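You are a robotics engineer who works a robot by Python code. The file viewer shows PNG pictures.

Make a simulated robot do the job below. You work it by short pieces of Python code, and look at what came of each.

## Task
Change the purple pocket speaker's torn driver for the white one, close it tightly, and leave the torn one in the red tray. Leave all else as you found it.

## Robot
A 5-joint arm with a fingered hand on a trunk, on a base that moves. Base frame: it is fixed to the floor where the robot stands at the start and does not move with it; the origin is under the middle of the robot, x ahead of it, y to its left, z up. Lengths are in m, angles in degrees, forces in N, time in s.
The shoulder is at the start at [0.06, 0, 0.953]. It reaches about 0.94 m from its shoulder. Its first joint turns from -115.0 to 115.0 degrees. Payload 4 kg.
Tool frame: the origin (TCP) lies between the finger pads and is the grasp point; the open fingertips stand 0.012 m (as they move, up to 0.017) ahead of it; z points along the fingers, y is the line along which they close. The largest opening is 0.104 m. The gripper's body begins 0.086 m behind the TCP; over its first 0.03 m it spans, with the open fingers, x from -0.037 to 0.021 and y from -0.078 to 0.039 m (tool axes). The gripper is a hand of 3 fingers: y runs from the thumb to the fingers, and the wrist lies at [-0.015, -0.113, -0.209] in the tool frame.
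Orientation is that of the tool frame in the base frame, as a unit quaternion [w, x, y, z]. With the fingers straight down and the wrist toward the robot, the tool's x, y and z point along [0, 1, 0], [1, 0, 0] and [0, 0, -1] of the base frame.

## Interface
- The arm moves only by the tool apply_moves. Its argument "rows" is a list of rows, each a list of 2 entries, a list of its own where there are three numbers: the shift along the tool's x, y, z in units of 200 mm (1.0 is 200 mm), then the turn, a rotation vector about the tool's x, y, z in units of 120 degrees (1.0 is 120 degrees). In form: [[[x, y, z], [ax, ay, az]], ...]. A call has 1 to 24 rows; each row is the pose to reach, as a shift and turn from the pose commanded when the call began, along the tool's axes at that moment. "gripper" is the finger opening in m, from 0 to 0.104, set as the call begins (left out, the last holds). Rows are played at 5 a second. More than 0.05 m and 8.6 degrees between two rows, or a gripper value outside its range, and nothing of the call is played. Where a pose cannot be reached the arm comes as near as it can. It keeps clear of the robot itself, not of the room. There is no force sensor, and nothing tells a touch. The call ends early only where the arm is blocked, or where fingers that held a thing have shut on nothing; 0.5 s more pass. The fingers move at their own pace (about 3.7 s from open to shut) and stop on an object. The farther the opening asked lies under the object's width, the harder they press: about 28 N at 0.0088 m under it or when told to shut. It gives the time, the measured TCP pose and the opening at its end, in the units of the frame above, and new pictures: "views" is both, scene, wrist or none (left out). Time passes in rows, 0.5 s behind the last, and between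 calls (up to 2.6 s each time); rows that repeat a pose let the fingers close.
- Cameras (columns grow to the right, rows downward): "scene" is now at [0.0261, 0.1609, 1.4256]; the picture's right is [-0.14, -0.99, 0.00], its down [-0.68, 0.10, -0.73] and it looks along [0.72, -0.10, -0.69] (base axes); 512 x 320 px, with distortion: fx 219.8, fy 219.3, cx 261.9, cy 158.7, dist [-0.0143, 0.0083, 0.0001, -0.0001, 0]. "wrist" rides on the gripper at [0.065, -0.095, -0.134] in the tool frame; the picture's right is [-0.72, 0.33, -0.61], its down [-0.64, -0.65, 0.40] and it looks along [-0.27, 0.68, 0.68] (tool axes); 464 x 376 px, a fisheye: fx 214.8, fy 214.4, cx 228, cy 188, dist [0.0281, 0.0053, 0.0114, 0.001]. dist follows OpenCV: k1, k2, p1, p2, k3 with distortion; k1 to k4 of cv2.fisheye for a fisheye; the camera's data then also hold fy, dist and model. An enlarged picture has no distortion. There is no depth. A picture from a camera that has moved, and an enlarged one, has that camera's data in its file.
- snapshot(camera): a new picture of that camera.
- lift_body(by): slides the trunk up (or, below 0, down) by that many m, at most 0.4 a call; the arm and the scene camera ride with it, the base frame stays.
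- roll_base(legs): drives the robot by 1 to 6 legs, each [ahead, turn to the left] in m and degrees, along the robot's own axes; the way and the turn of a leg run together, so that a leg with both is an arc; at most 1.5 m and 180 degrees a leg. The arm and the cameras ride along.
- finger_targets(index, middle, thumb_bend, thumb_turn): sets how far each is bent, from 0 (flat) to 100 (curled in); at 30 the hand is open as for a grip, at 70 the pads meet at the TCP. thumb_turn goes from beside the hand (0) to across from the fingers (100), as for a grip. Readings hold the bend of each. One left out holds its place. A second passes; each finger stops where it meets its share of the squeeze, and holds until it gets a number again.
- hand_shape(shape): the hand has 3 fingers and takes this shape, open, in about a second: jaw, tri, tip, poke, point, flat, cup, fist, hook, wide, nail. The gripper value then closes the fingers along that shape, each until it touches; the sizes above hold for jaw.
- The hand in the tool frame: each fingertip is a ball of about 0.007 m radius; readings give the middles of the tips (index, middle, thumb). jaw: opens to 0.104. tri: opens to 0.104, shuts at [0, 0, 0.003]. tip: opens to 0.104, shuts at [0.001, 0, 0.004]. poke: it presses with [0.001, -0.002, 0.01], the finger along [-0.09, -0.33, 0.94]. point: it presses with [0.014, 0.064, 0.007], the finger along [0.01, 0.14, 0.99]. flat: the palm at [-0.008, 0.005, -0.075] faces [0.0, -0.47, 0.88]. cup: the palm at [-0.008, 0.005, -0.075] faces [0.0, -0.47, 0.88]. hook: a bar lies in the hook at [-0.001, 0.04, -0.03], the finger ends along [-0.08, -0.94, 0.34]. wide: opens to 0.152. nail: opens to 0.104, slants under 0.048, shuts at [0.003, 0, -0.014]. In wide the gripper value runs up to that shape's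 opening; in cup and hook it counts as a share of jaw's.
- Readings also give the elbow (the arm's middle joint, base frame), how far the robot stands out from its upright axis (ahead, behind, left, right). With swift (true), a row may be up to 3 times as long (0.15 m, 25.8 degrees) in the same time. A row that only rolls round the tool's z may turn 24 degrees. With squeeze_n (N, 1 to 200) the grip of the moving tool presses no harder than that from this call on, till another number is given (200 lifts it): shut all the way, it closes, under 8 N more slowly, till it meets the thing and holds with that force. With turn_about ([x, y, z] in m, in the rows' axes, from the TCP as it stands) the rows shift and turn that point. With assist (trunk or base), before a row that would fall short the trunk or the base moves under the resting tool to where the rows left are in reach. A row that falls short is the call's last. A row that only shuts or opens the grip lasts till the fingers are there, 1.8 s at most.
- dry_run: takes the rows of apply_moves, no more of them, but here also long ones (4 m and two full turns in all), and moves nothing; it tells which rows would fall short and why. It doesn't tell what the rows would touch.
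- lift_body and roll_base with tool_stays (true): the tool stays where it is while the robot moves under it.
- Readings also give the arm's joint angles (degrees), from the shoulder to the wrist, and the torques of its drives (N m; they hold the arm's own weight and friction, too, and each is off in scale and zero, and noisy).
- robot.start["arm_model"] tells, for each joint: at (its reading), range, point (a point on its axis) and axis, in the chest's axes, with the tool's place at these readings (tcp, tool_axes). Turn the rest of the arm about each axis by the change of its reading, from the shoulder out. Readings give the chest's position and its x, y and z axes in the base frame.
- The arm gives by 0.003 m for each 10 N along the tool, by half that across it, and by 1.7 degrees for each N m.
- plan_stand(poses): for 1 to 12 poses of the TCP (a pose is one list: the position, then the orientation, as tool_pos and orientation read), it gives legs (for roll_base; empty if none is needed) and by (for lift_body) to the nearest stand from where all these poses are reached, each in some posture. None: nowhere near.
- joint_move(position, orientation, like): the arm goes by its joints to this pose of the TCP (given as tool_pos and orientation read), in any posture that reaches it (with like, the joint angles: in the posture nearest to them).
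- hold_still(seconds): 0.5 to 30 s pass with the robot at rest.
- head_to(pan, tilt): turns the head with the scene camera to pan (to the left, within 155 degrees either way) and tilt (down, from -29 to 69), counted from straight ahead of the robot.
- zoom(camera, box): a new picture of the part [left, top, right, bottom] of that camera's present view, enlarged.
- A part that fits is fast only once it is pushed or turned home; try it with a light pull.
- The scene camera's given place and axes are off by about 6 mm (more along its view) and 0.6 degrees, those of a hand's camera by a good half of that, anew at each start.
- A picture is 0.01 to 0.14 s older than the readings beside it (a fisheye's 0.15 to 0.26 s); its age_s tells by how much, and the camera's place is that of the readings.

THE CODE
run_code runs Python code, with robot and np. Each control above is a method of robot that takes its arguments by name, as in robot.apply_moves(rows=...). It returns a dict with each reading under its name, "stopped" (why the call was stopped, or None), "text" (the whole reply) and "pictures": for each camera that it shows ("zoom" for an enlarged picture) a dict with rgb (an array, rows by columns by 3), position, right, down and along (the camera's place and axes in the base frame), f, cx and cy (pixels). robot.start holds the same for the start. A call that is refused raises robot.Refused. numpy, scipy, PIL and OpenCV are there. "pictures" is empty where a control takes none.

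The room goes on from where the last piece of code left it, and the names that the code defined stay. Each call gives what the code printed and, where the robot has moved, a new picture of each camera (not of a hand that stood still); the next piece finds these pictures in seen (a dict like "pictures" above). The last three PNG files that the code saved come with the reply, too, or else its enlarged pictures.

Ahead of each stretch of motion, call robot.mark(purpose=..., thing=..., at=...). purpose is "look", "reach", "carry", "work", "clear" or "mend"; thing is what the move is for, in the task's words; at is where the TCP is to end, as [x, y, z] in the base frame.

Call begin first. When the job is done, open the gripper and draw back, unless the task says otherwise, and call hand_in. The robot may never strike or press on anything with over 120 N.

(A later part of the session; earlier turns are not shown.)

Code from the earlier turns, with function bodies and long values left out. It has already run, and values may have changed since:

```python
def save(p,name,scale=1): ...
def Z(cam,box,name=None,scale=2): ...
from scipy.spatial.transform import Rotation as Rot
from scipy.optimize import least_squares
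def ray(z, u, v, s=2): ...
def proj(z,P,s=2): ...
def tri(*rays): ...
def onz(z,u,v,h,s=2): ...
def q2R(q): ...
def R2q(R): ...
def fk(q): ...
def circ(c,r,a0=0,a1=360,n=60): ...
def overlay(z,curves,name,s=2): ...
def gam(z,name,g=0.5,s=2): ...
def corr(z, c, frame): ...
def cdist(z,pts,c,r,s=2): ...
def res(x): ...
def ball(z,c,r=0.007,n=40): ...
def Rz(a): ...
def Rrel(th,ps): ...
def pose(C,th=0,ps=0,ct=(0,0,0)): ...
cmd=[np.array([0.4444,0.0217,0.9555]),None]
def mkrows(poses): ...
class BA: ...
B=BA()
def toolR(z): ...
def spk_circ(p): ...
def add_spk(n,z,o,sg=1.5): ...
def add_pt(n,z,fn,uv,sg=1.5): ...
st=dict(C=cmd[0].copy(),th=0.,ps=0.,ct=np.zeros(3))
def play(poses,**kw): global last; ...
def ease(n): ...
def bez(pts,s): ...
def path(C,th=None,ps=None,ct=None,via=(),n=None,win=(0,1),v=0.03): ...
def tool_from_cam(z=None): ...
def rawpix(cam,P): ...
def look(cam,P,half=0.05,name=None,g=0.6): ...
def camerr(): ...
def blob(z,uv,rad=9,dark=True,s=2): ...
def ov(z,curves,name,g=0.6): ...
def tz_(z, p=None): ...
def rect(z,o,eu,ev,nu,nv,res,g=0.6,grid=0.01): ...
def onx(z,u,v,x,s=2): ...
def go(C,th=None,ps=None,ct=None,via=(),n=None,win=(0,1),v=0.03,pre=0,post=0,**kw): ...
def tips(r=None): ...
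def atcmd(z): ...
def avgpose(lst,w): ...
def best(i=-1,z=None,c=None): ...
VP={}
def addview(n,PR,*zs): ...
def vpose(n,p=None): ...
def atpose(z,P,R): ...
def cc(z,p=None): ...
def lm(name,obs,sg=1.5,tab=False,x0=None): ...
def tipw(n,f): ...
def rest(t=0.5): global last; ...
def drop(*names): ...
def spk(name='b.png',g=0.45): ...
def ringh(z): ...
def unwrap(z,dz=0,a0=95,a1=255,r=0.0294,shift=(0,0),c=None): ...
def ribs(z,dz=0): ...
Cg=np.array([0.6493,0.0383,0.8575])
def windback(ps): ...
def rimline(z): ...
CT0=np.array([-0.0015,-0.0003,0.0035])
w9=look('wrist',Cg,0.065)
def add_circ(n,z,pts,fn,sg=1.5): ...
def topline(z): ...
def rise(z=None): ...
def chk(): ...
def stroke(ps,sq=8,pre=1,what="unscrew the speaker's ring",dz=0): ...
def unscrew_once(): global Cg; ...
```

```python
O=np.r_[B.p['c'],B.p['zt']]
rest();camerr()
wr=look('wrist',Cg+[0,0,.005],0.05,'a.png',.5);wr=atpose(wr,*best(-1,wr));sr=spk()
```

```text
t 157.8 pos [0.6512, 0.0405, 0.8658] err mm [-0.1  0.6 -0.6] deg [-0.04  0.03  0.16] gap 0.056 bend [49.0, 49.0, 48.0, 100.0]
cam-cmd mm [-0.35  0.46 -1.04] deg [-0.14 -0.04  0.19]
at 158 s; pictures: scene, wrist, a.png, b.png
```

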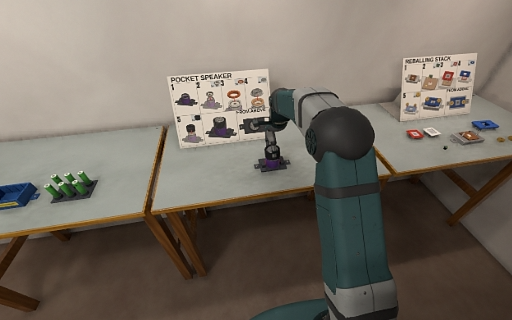

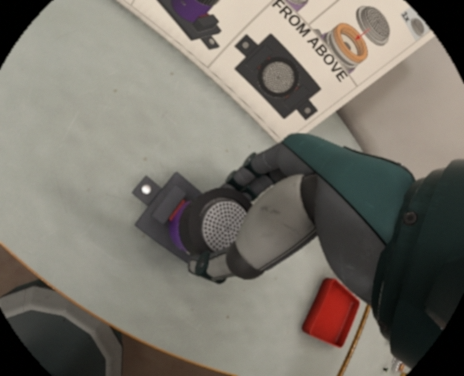

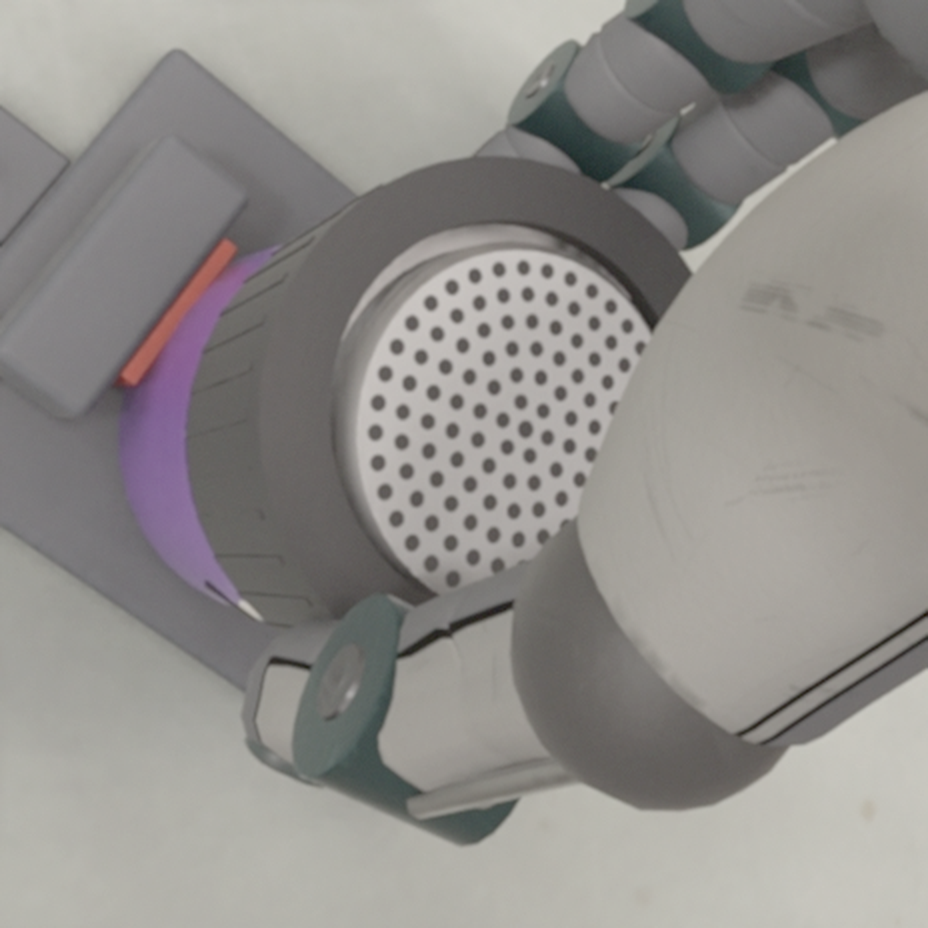

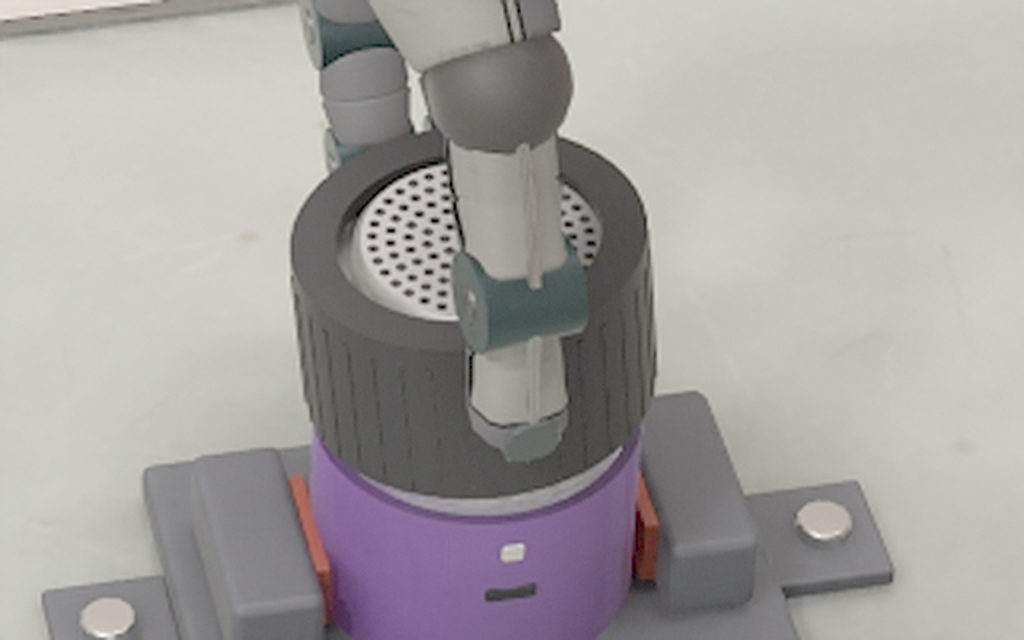

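```python
def circ3(c,n2,r,dz=0,n=60):
    Rr=Rot.from_rotvec([n2[0],n2[1],0]).as_matrix(); return np.array(c)+circ([0,0,dz],r,n=n)@Rr.T
def cd3(z,pts,C3,s=2):
    C=proj(z,C3,s);m=len(C)-1;out=[]
    for p in pts:
        i=np.argmin(((C[:-1]-p)**2).sum(1)); t=C[(i+1)%m]-C[(i-1)%m]; t/=np.linalg.norm(t)
        d=np.array(p)-C[i]; out.append(t[0]*d[1]-t[1]*d[0])
    return np.array(out)
def fitpose(obs,c0,tilt_sd=0.2):
    # obs: (picture, pts, radius, dz)
    f=lambda x:np.concatenate([cd3(cc(z),pts,circ3(x[:3],x[3:5],r,dz,361))/1.5 for z,pts,r,dz in obs]+[x[3:5]/tilt_sd])
    so=least_squares(f,np.r_[c0,0,0],x_scale=0.01,loss='soft_l1');print('c',so.x[:3],'tilt about x,y',np.degrees(so.x[3:]).round(1),'rms',np.sqrt(np.mean(so.fun**2)).round(2));return so.x
xr=fitpose([(sr,[(291,255),(325,177),(400,137),(600,165),(648,240),(440,349),(340,322),(620,300)],.0293,0),(sr,[(340,459),(400,490),(470,498),(560,482),(620,443)],.0293,-.0316),
 (wr,[(500,156),(390,181),(600,186),(690,275),(259,410),(285,290),(295,560)],.0293,0),(wr,[(186,430),(205,345),(205,540),(240,600)],.0293,-.0316)],O+[0,0,.006])
print(xr[:3]-O)
Rt=Rot.from_rotvec([xr[3],xr[4],0]).as_matrix();print('mid',xr[:3]-Rt[:,2]*.0158-O,'bottom',xr[:3]-Rt[:,2]*.0316-O)
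axt=cmd[1].T@Rt[:,2]; midt=cmd[1].T@(xr[:3]-Rt[:,2]*.0158-cmd[0]);print(axt,midt,st)
so=least_squares(lambda x:(pose(st['C'],x[0],x[1],midt)[1]@axt)[:2],[20,0]);print(so.x)
```

```text
c [0.6506 0.0405 0.8816] tilt about x,y [-4.6  2.9] rms 1.81
[0.001  0.0022 0.0062]
mid [ 0.0002  0.0009 -0.0095] bottom [-0.0006 -0.0004 -0.0253]
[ 0.0785 -0.2896 -0.9539] [-0.0006 -0.0012  0.001 ] {'C': array([0.6495, 0.0385, 0.8628]), 'th': 20, 'ps': 0, 'ct': array([-0.0013, -0.0005,  0.004 ])}
[ 16.8337 -10.7383]
at 158 s; pictures: none, as the robot has not moved
```

```python
def rebase(ct):
    st['C']=cmd[0]+cmd[1]@np.array(ct); st['ct']=np.array(ct,float)
rebase(midt)
C1=np.r_[O[:2]+[0,-0.0002],st['C'][2]+0.008]
robot.mark(purpose='carry',thing="the speaker's ring, off the stack",at=pose(C1,16.8,-10.7,midt)[0].tolist())
go(C1,16.8,-10.7,n=5,win=(0.15,0.9));camerr();print(last['joint torques'])
sr=spk();look('wrist',C1,0.055,'a.png');
```

```text
t 159.2 stop None pos [0.6513, 0.0388, 0.8729] err mm [ 0.1  0.4 -1.6] deg [-0.04 -0.02  0.1 ] gap 0.0561 bend [49.0, 49.0, 49.0, 100.0]
cam-cmd mm [ 1.14  1.41 -1.58] deg [ 0.04 -0.01  0.11]
[0.11, -15.07, 0.47, -9.88, -0.08, -0.85, 0.05]
at 159 s; pictures: scene, wrist, b.png, a.png
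```

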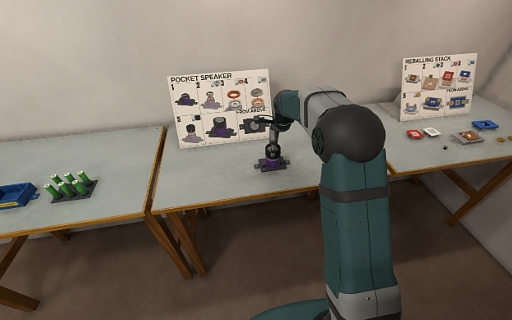

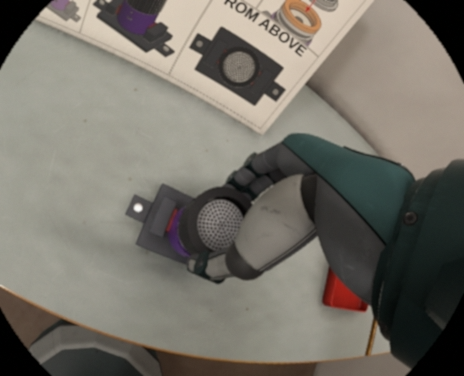

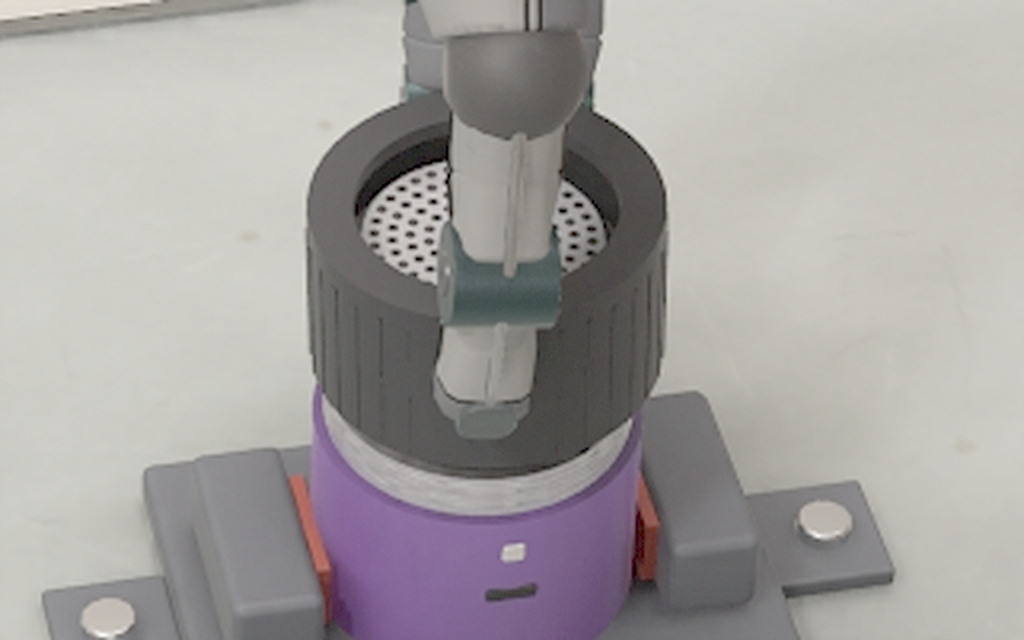

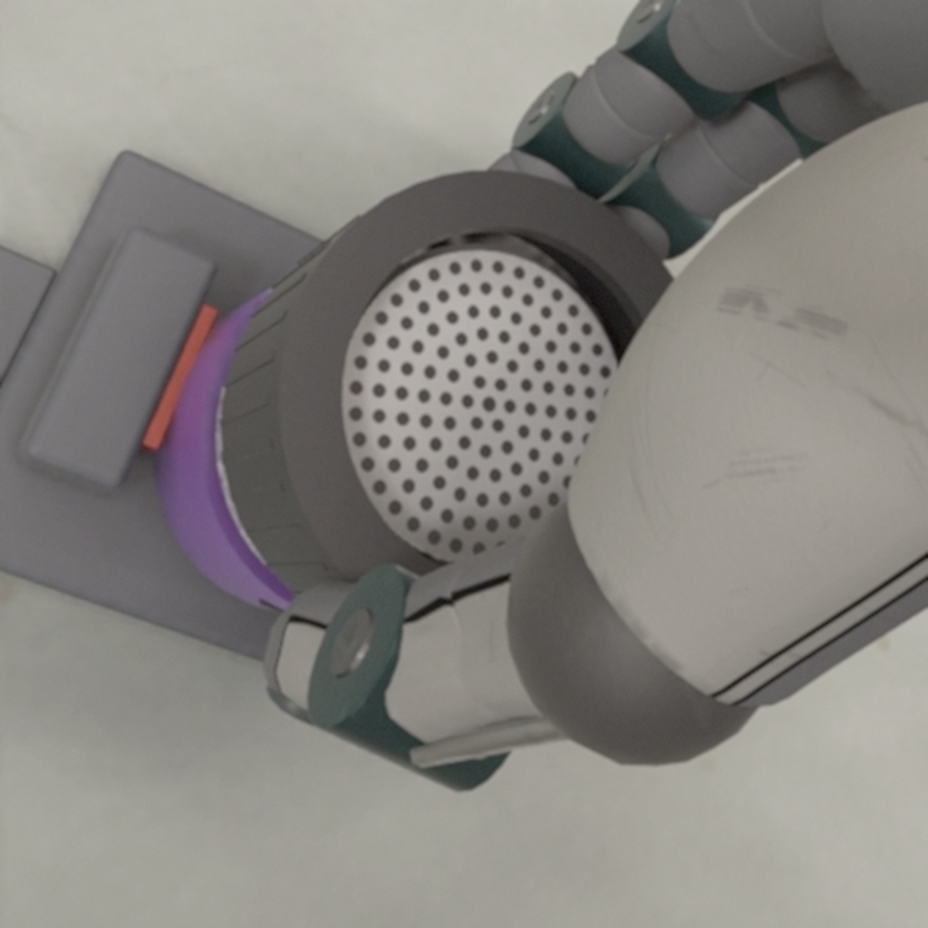

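```python
def curve(pts,r=0.025):
    # polyline with rounded corners, dense
    pts=[np.array(p,float) for p in pts];out=[pts[0]]
    rs=r if np.ndim(r) else [r]*(len(pts)-2)
    for a,b,c,r in zip(pts[:-2],pts[1:-1],pts[2:],rs):
        r1,r2=r if np.ndim(r) else (r,r)
        p=b+(a-b)/np.linalg.norm(a-b)*min(r1,np.linalg.norm(a-b));q=b+(c-b)/np.linalg.norm(c-b)*min(r2,np.linalg.norm(c-b))
        out+=[out[-1]+(p-out[-1])*s for s in np.linspace(0,1,40)[1:]]+[bez([p,b,q],s) for s in np.linspace(0,1,40)[1:]]
    out+=[out[-1]+(pts[-1]-out[-1])*s for s in np.linspace(0,1,40)[1:]]
    return np.array(out)
def fly(pts,r=0.025,th=None,ps=None,ct=None,v=0.035,v0=0.007,v1=0.006,d0=0.0,d1=0.0,win=(0.25,0.85),pre=0,**kw):
    th=st['th'] if th is None else th; ps=st['ps'] if ps is None else ps; ct=st['ct'] if ct is None else np.array(ct,float)
    Cv=curve([st['C']]+list(pts),r); s=np.r_[0,np.cumsum(np.linalg.norm(np.diff(Cv,axis=0),axis=1)+1e-9)];L=s[-1]
    sp=np.minimum(v,np.minimum(np.sqrt(v0**2+2*0.008*np.clip(s-d0,0,None)),np.sqrt(v1**2+2*0.007*np.clip(L-d1-s,0,None))))
    T=np.r_[0,np.cumsum(np.diff(s)/sp[1:])]
    for n in range(min(24-pre,int(np.ceil(T[-1]))),25-pre):
        ss=np.interp(np.arange(1,n+1)/n*T[-1],T,s);out=[]
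        for k,a in enumerate(ss):
            w=np.clip(((k+1)/n-win[0])/(win[1]-win[0]),0,1);w=0.5*w+0.5*(3*w*w-2*w**3)
            out.append(pose([np.interp(a,s,Cv[:,i]) for i in range(3)],st['th']+(th-st['th'])*w,st['ps']+(ps-st['ps'])*w,st['ct']+(ct-st['ct'])*w))
        al=[tuple(cmd)]+out
        if max(np.degrees(Rot.from_matrix(a[1].T@b[1]).magnitude()) for a,b in zip(al[:-1],al[1:]))<8.2: break
    r=play([tuple(cmd)]*pre+out,**kw); st.update(C=np.array(pts[-1],float),th=th,ps=ps,ct=ct); return r
TZ=B.p['tz'][0]
PRing=np.array([0.615,0.275,TZ+0.0158+0.0025])
robot.mark(purpose='carry',thing="the speaker's ring, to the table",at=pose(PRing,12,-10.7,midt)[0].tolist())
fly([np.r_[C1[:2],0.925],np.r_[PRing[:2],0.90],PRing+[0,0,.012]],r=[(0.02,0.04),(0.12,0.06)],th=12,d0=0.022,win=(.5,.9));rest();camerr()
print(tips()-[0,0,TZ],last['joint torques'])
wr=look('wrist',st['C'],0.055,'a.png',.5);wr=atpose(wr,*best(-1,wr));sr=look('scene',st['C'],0.055,'c.png',.5);sk=Z('scene',[260,146,288,163.5]);gam(sk,'b.png')
```

```text
t 162.6 stop None pos [0.6157, 0.2771, 0.8301] err mm [-0.5  1.3 -0.6] deg [ 0.06 -0.16  0.1 ] gap 0.0562 bend [48.0, 49.0, 49.0, 100.0]
t 163.1 pos [0.6157, 0.2769, 0.8302] err mm [-0.5  1.1 -0.5] deg [ 0.06 -0.16  0.1 ] gap 0.0561 bend [48.0, 49.0, 49.0, 100.0]
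cam-cmd mm [-1.1   0.95 -0.66] deg [-0.04 -0.03  0.12]
[[0.648  0.2901 0.0195]
 [0.6516 0.2727 0.0197]
 [0.5808 0.268  0.0357]] [0.1, -15.89, 0.28, -10.07, -0.17, -0.77, 0.0]
at 163 s; pictures: scene, wrist, a.png, c.png, b.png
```

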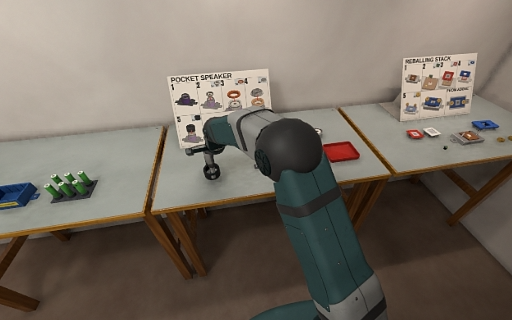

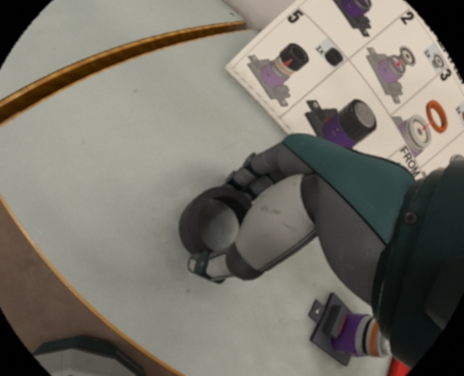

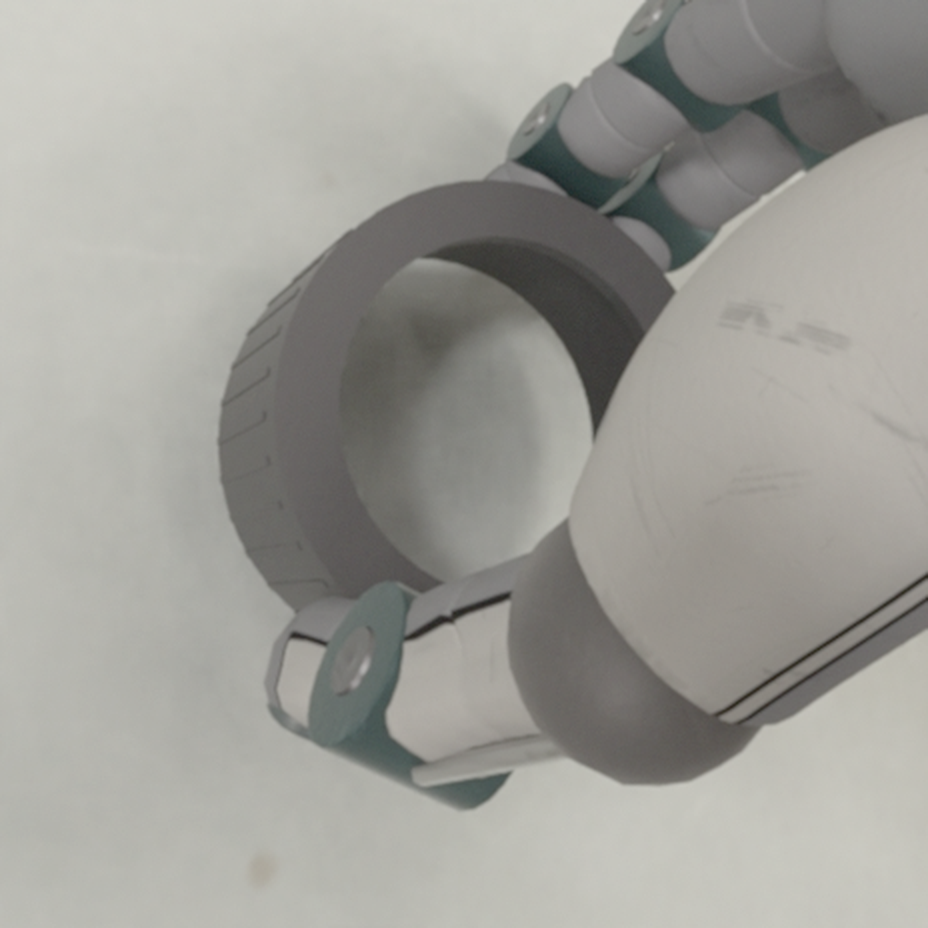

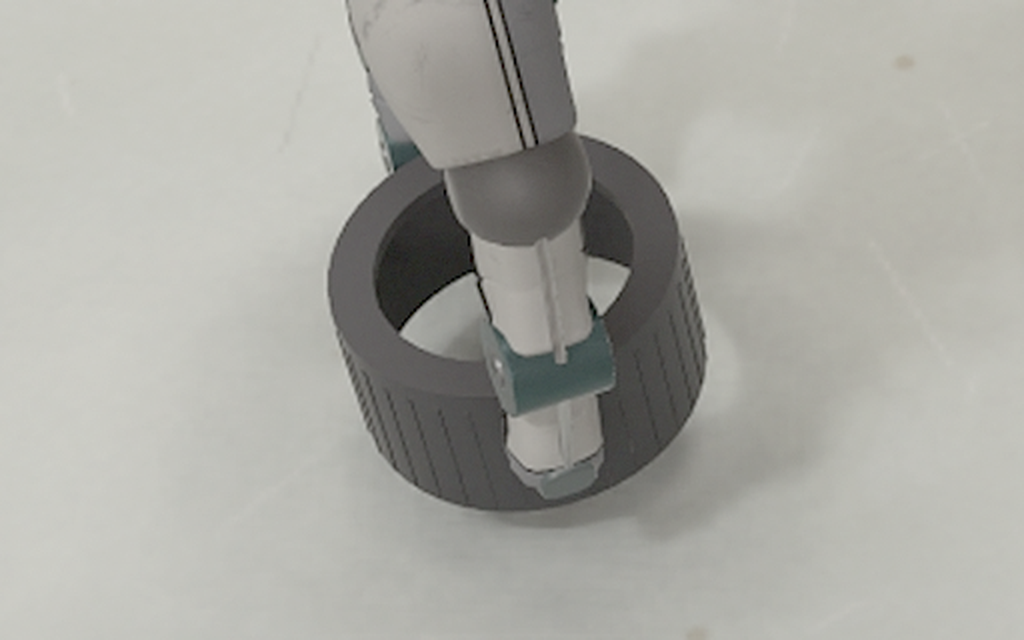

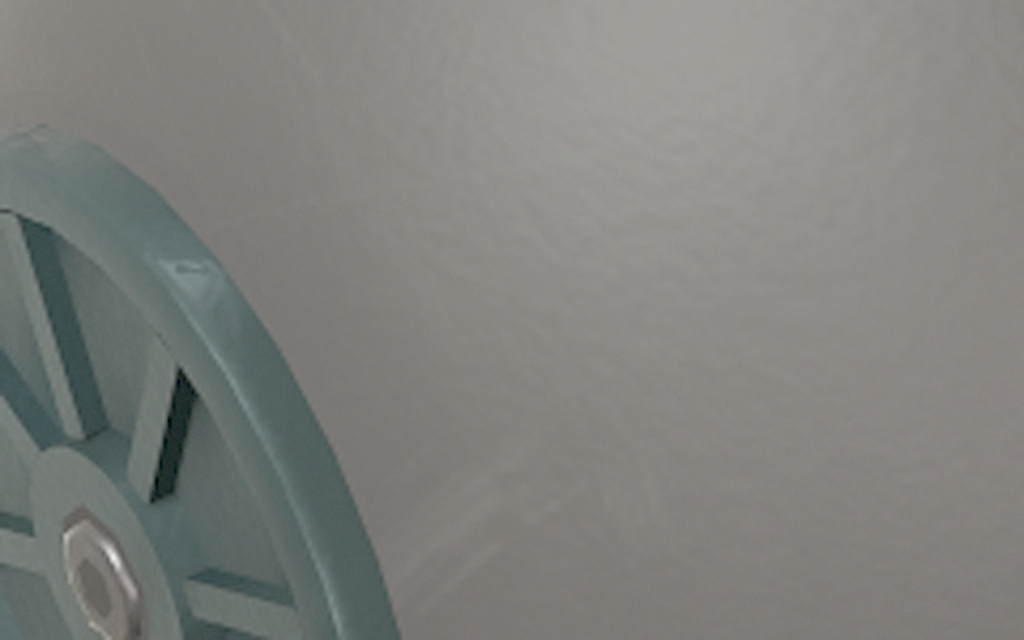

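```python
wk=look('wrist',O-[0,-0.02,0.04],0.06,'a.png',.6); addview('10',best(-1,wk),wk)
stray=Z('scene',[305,120,369,164]);gam(stray,'b.png',.7)
wk2=look('wrist',O-[0,-0.01,0.015],0.035,'c.png',.6); wk2['view']='10'
xr=fitpose([(sr,[(329,285),(365,199),(430,156),(600,142),(678,230),(480,397),(380,374),(640,332)],.0293,0),(sr,[(400,472),(450,501),(520,511),(620,484),(690,410)],.0293,-.0316),
 (wr,[(480,180),(380,208),(600,213),(672,287),(275,400),(300,300),(310,550)],.0293,0),(wr,[(219,440),(235,360),(232,520),(280,596)],.0293,-.0316)],st['C']+[0,0,.015])
print(circ3(xr[:3],xr[3:],.0293,-.0316)[:,2].min()-TZ)
```

```text
c [0.6144 0.2753 0.8445] tilt about x,y [-0.7 -4.6] rms 2.83
0.010987830469324944
at 163 s; pictures: a.png, b.png, c.png
```

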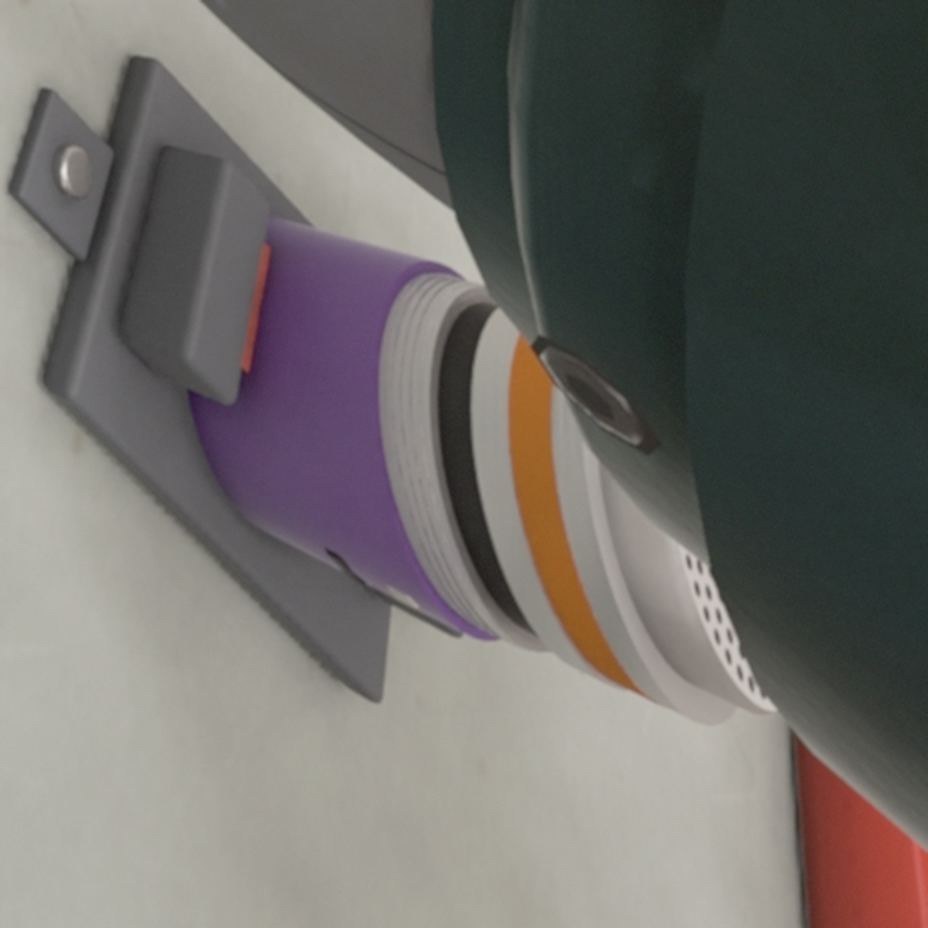

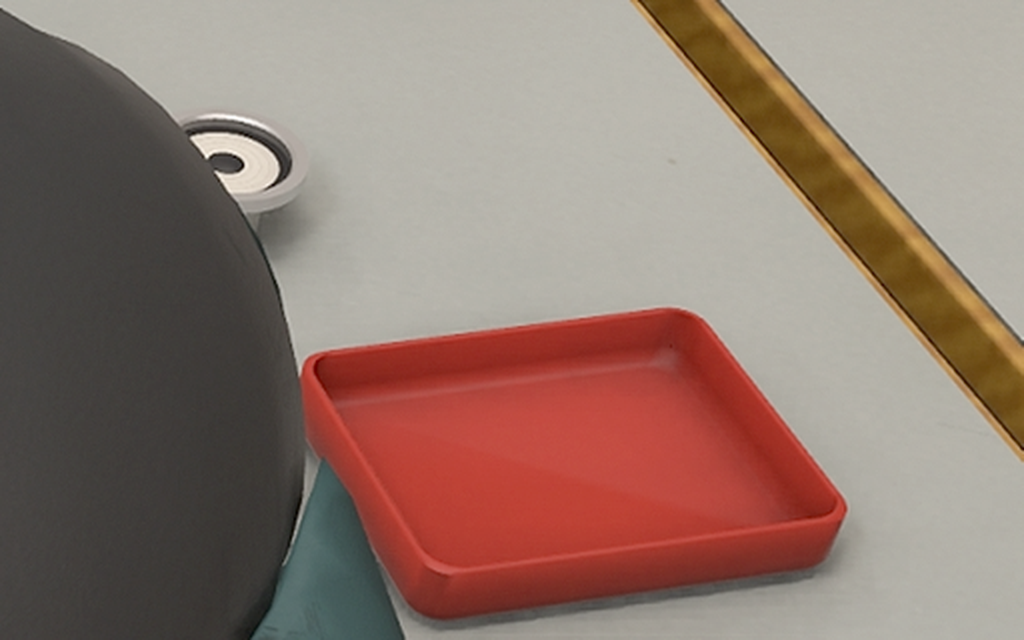

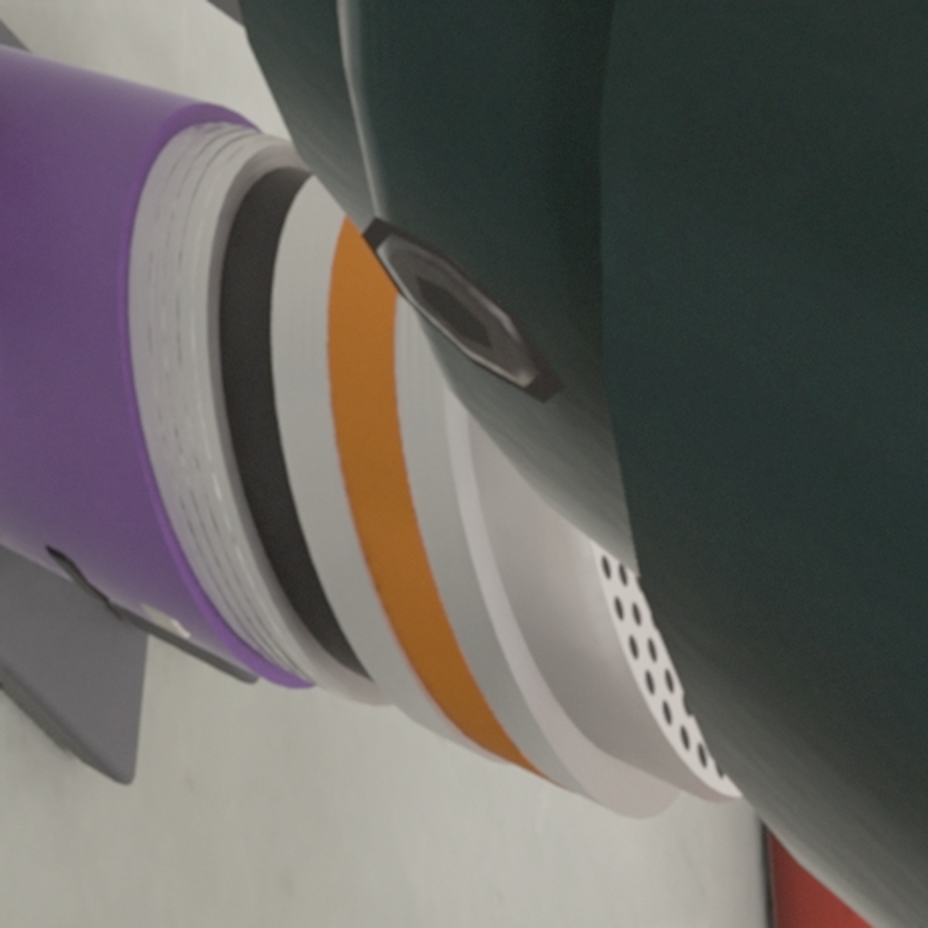

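```python
robot.mark(purpose='carry',thing="the speaker's ring, onto the table",at=pose(st['C']-[0,0,.0108],12,-10.7,midt)[0].tolist())
go(st['C']-[0,0,.0108],n=4);print(last['joint torques'])
robot.mark(purpose='clear',thing="the speaker's ring",at=cmd[0].tolist())
play([tuple(cmd)],gripper=0.07);print(last['joint torques'])
Ch=np.r_[O[:2],0.90]
robot.mark(purpose='reach',thing="the speaker's grille and gasket",at=pose(Ch,0,0,CT0)[0].tolist())
fly([np.r_[st['C'][:2],0.91],np.r_[O[:2],0.925],Ch],r=[(0.06,0.1),(0.1,0.02)],th=0,ps=0,ct=CT0,d0=0.01,win=(.35,.9));rest();camerr()
w11=look('wrist',O-[0,-.01,0.02],0.06,'a.png');addview('11',best(-1,w11),w11)
w11b=look('wrist',O-[0,0,0.012],0.036,'c.png');w11b['view']='11'
s11=look('scene',O-[0,0,0.014],0.034,'b.png')
```

```text
t 164.2 stop None pos [0.6163, 0.2774, 0.8199] err mm [0.1 1.6 0. ] deg [-0.03 -0.09  0.11] gap 0.0561 bend [48.0, 49.0, 49.0, 100.0]
[-0.07, -15.7, 0.34, -9.35, -0.13, -0.88, 0.0]
t 165.4 stop None pos [0.616, 0.277, 0.821] err mm [-0.2  1.2  1.1] deg [ 0.08 -0.32  0.09] gap 0.0703 bend [43.0, 43.0, 44.0, 99.0]
[0.39, -14.43, 0.35, -8.72, -0.11, -1.02, -0.01]
t 168.7 stop None pos [0.6499, 0.0409, 0.9033] err mm [-0.   1.  -0.2] deg [ 0.08 -0.08 -0.14] gap 0.0708 bend [43.0, 43.0, 43.0, 99.0]
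t 169.2 pos [0.65, 0.0407, 0.9032] err mm [ 0.1  0.8 -0.3] deg [ 0.08  0.08 -0.14] gap 0.0708 bend [43.0, 43.0, 43.0, 99.0]
cam-cmd mm [ 0.92  1.67 -0.68] deg [ 0.19  0.15 -0.04]
at 169 s; pictures: scene, wrist, a.png, c.png, b.png
```

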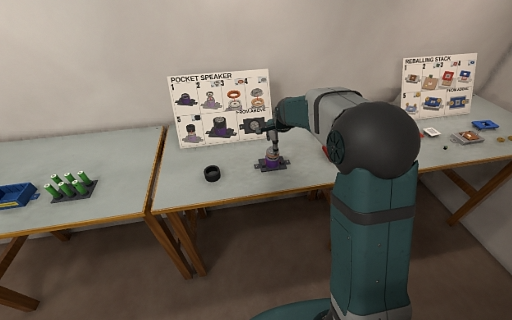

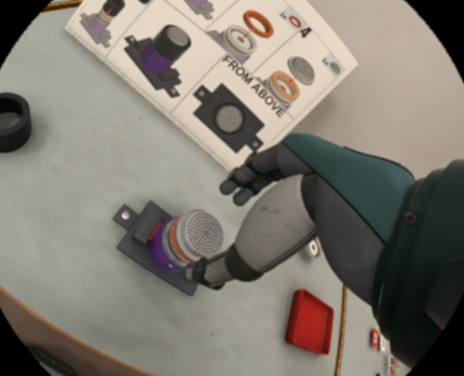

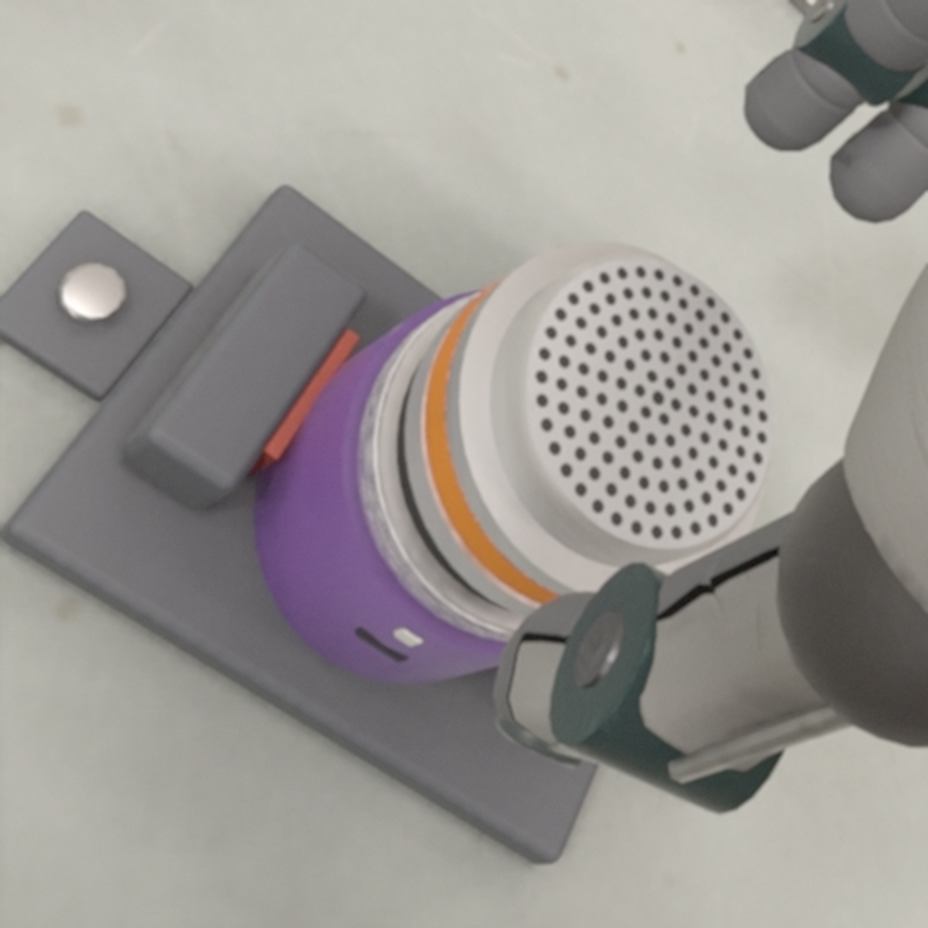

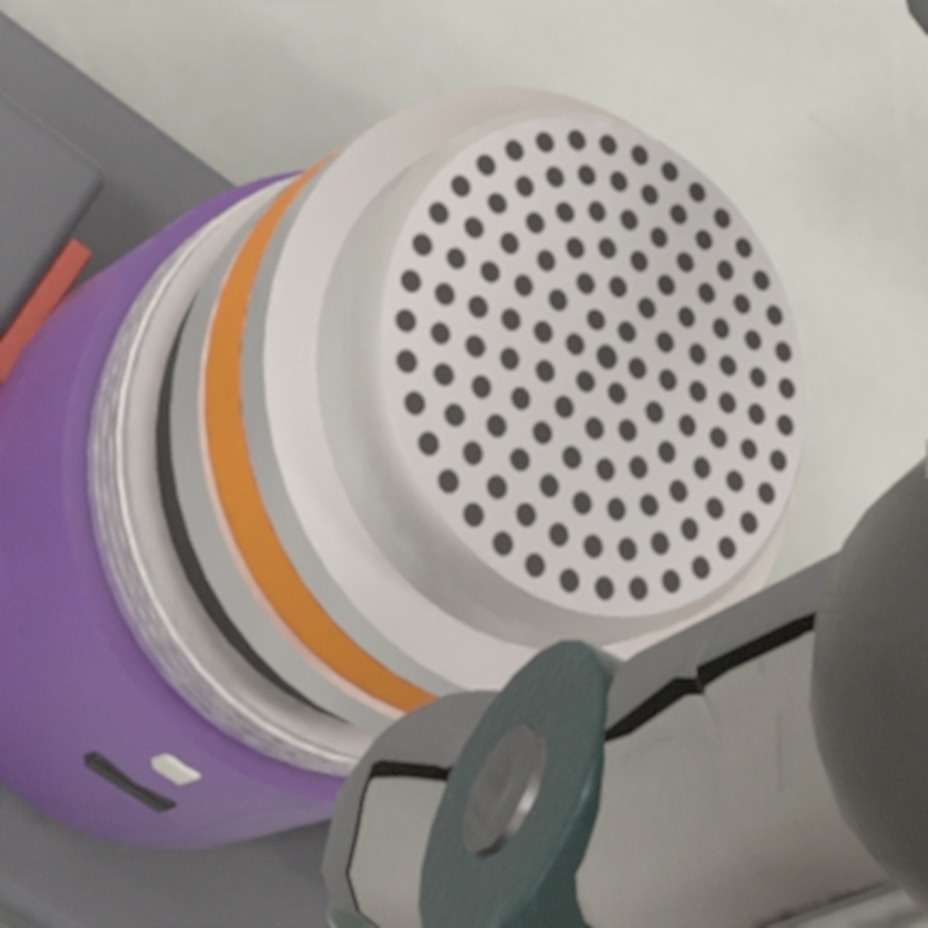

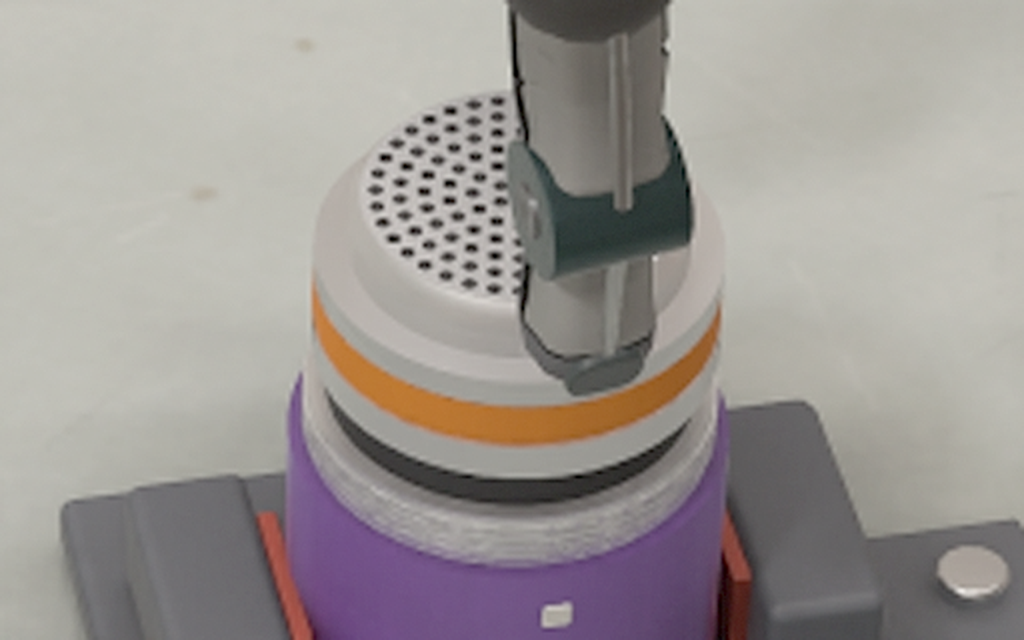

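```python
def shiftcmd(d):
    d=np.array(d,float);cmd[0]=cmd[0]+d;st['C']=st['C']+d
shiftcmd([0,0.0009,-0.0004])
for n in('10','11'): VP[n]=(VP[n][0]+[0,.00045,-.0002],VP[n][1])
lm('bolt',[(w11,(93,290)),(wk,(77,171))],1.2);lm('sp1',[(w11,(69,115))],2,True);lm('sp3',[(w11,(680,47)),(s11,(304,45))],2.5,True);lm('sp2',[(w11,(68,607))],2.5,True)
lm('sp5',[(w11,(562,72)),(s11,(203,193)),(w9,(441,114))],2,True)
for k,v in dict(zp=.844,rth=.0255,zth=.851,rn=.0225,zd0=.857,zd1=.862,zg1=.867,zf1=.871,rf=.025,rb=.0207,cd=O[:2],cg=O[:2],cf=O[:2]).items(): B.add(k,v)
def L(c,z,r): return lambda p:(np.r_[p[c],p[z]],p[r][0])
lay=dict(th0=L('c','zp','rth'),nk=L('c','zth','rn'),d0=L('cd','zd0','rf'),g0=L('cg','zd1','rf'),f0=L('cf','zg1','rf'),f1=L('cf','zf1','rf'),b0=L('cf','zf1','rb'))
OBS={'wk2':dict(th0=[(128,290),(145,180),(155,440),(215,592)],nk=[(219,315),(240,200),(245,470),(310,625)],d0=[(271,315),(288,212),(300,510),(367,675)],g0=[(329,330),(345,222),(360,540),(440,712)],f0=[(394,340),(417,520),(480,700)],f1=[(444,400),(475,580),(545,750)]),
 'w11b':dict(th0=[(89,470),(120,320),(200,228),(130,625),(240,745)],nk=[(156,440),(180,570),(260,680)],d0=[(169,430),(200,555),(290,682)],g0=[(205,410),(235,260),(240,550),(330,660)],f0=[(242,400),(275,530),(370,655),(260,260)],f1=[(264,360),(300,200),(400,108),(490,86),(295,500),(390,635)],b0=[(317,340),(350,480),(450,610)]),
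 's11':dict(th0=[(380,531),(520,568),(660,529)],nk=[(400,476),(520,507),(640,476)],d0=[(400,452),(520,479),(640,451)],g0=[(400,419),(520,446),(640,419),(340,372)],f0=[(400,381),(520,406),(660,370),(340,333)],f1=[(400,355),(500,380),(312,255),(725,255)],b0=[(400,330),(500,356)])}
for zn,o in OBS.items():
    for k,pts in o.items(): add_circ(zn+k,globals()[zn],pts,lay[k],2)
add_pt('g11',w11b,lambda p:np.r_[p['cf'],p['zt']+p['hg']],blob(w11b,(606,356),13),2)
import time;t0=time.time();B.solve();print(time.time()-t0)
for zn,n in(('wk2','a.png'),('w11b','b.png'),('s11','c.png')): ov(globals()[zn],[circ(*f(B.p)) for f in lay.values()],n)
```

```text
cost 94.1 287 {'s1': 0.8, 'w1': 0.8, 'b': 0.0, 'bw': 0.8, 't': 0.8, 'tw': 0.5, 'g2': 0.4, 'gs2': 0.8, 'gs1': 0.7, 'w2': 0.9, 's2': 1.1, 'b2': 0.2, 'bs2': 0.3, 'cardcs': 0.9, 'cardc1': 0.1, 'sp12': 0.4, 'sp1s': 0.8, 'sp22': 0.0, 'sp21': 0.4, 'sp2s': 0.1, 'fi': 0.2, 'fm': 0.5, 'ft': 1.0, 'ft5': 1.3, 'fi5': 0.4, 'fts': 0.2, 'cardc6': 0.3, 'bolt6': 0.6, 'sp36': 0.2, 'sp3s': 0.1, 'w6': 0.7, 'fts6': 0.5, 'bolt9': 0.3, 'sp19': 0.3, 'sp39': 0.2, 'sp29': 0.4, 'w9t': 0.6, 'w9b': 1.8, 'w9p': 0.4, 'bolt11': 0.8, 'bolt10': 0.6, 'sp111': 0.5, 'sp311': 0.2, 'sp211': 0.6, 'sp511': 0.1, 'sp5s': 0.1, 'sp59': 0.1, 'wk2th0': 2.5, 'wk2nk': 1.7, 'wk2d0': 1.0, 'wk2g0': 0.6, 'wk2f0': 1.3, 'wk2f1': 2.0, 'w11bth0': 0.7, 'w11bnk': 1.2, 'w11bd0': 0.7, 'w11bg0': 1.3, 'w11bf0': 0.6, 'w11bf1': 1.2, 'w11bb0': 1.8, 's11th0': 1.2, 's11nk': 1.0, 's11d0': 0.4, 's11g0': 0.7, 's11f0': 0.9, 's11f1': 0.5, 's11b0': 1.8, 'g11': 0.8}
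cs [ 0.0002  0.0033  0.0008  0.002  -0.0027  0.0041] +- [0.0017 0.0017 0.0018 0.0023 0.0018 0.0022]
cw [-0.0031 -0.0005  0.0009 -0.0004 -0.0099  0.0047] +- [0.0005 0.0007 0.0007 0.0019 0.0019 0.0019]
c [0.6497 0.0387] +- [0.0006 0.0004]
zt [0.8755] +- [0.0008]
r [0.0294] +- [0.0001]
h [0.0317] +- [0.0002]
hg [0.0051] +- [0.0001]
rg [0.0203] +- [0.0001]
rgb [0.0217] +- [0.0001]
hp [0.0679] +- [0.0004]
rp [0.0276] +- [0.0003]
bolt [0.646  0.1028 0.8066] +- [0.0006 0.0004 0.0008]
tz [0.7994] +- [0.0009]
tab [0.6353 0.1115] +- [0.0008 0.0005]
gc [0.6497 0.0387] +- [0.0006 0.0004]
v1 [-0.0001 -0.0001  0.0003 -0.0013 -0.0003 -0.0004] +- [0.0004 0.0003 0.0004 0.0017 0.0015 0.0015]
v2 [ 0.0006  0.0009  0.0003 -0.0012 -0.0003  0.0003] +- [0.0004 0.0004 0.0005 0.0028 0.0036 0.0036]
cardc [0.82   0.0023 0.8063] +- [0.0017 0.0007 0.0016]
sp1 [0.6703 0.1261] +- [0.0007 0.0005]
sp2 [0.6088 0.0736] +- [0.0006 0.0004]
sp3 [0.7812 0.0448] +- [0.0009 0.0005]
v6 [0.0001 0.0001 0.0001 0.002  0.0001 0.0005] +- [0.0003 0.0003 0.0003 0.0021 0.0018 0.0016]
v9 [-0.      0.0002 -0.0005  0.0006  0.0001  0.0007] +- [0.0003 0.0003 0.0003 0.0017 0.0017 0.0016]
v10 [-0.0001 -0.0002  0.0002 -0.0015  0.0007 -0.0005] +- [0.0004 0.0004 0.0004 0.002  0.0019 0.0017]
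v11 [-0.0001 -0.0003 -0.0003 -0.0007 -0.0028 -0.0015] +- [0.0003 0.0003 0.0004 0.0017 0.002  0.0018]
sp5 [0.7505 0.0638] +- [0.0009 0.0005]
zp [0.8444] +- [0.0008]
rth [0.0265] +- [0.0002]
zth [0.8529] +- [0.0008]
rn [0.0246] +- [0.0003]
zd0 [0.8582] +- [0.0008]
zd1 [0.8633] +- [0.0008]
zg1 [0.8691] +- [0.0008]
zf1 [0.8731] +- [0.0008]
rf [0.0255] +- [0.0001]
rb [0.021] +- [0.0002]
cd [0.6497 0.0387] +- [0.0006 0.0004]
cg [0.6503 0.0384] +- [0.0006 0.0004]
cf [0.6506 0.0384] +- [0.0006 0.0004]
6.076844215393066
at 169 s; pictures: a.png, b.png, c.png
```

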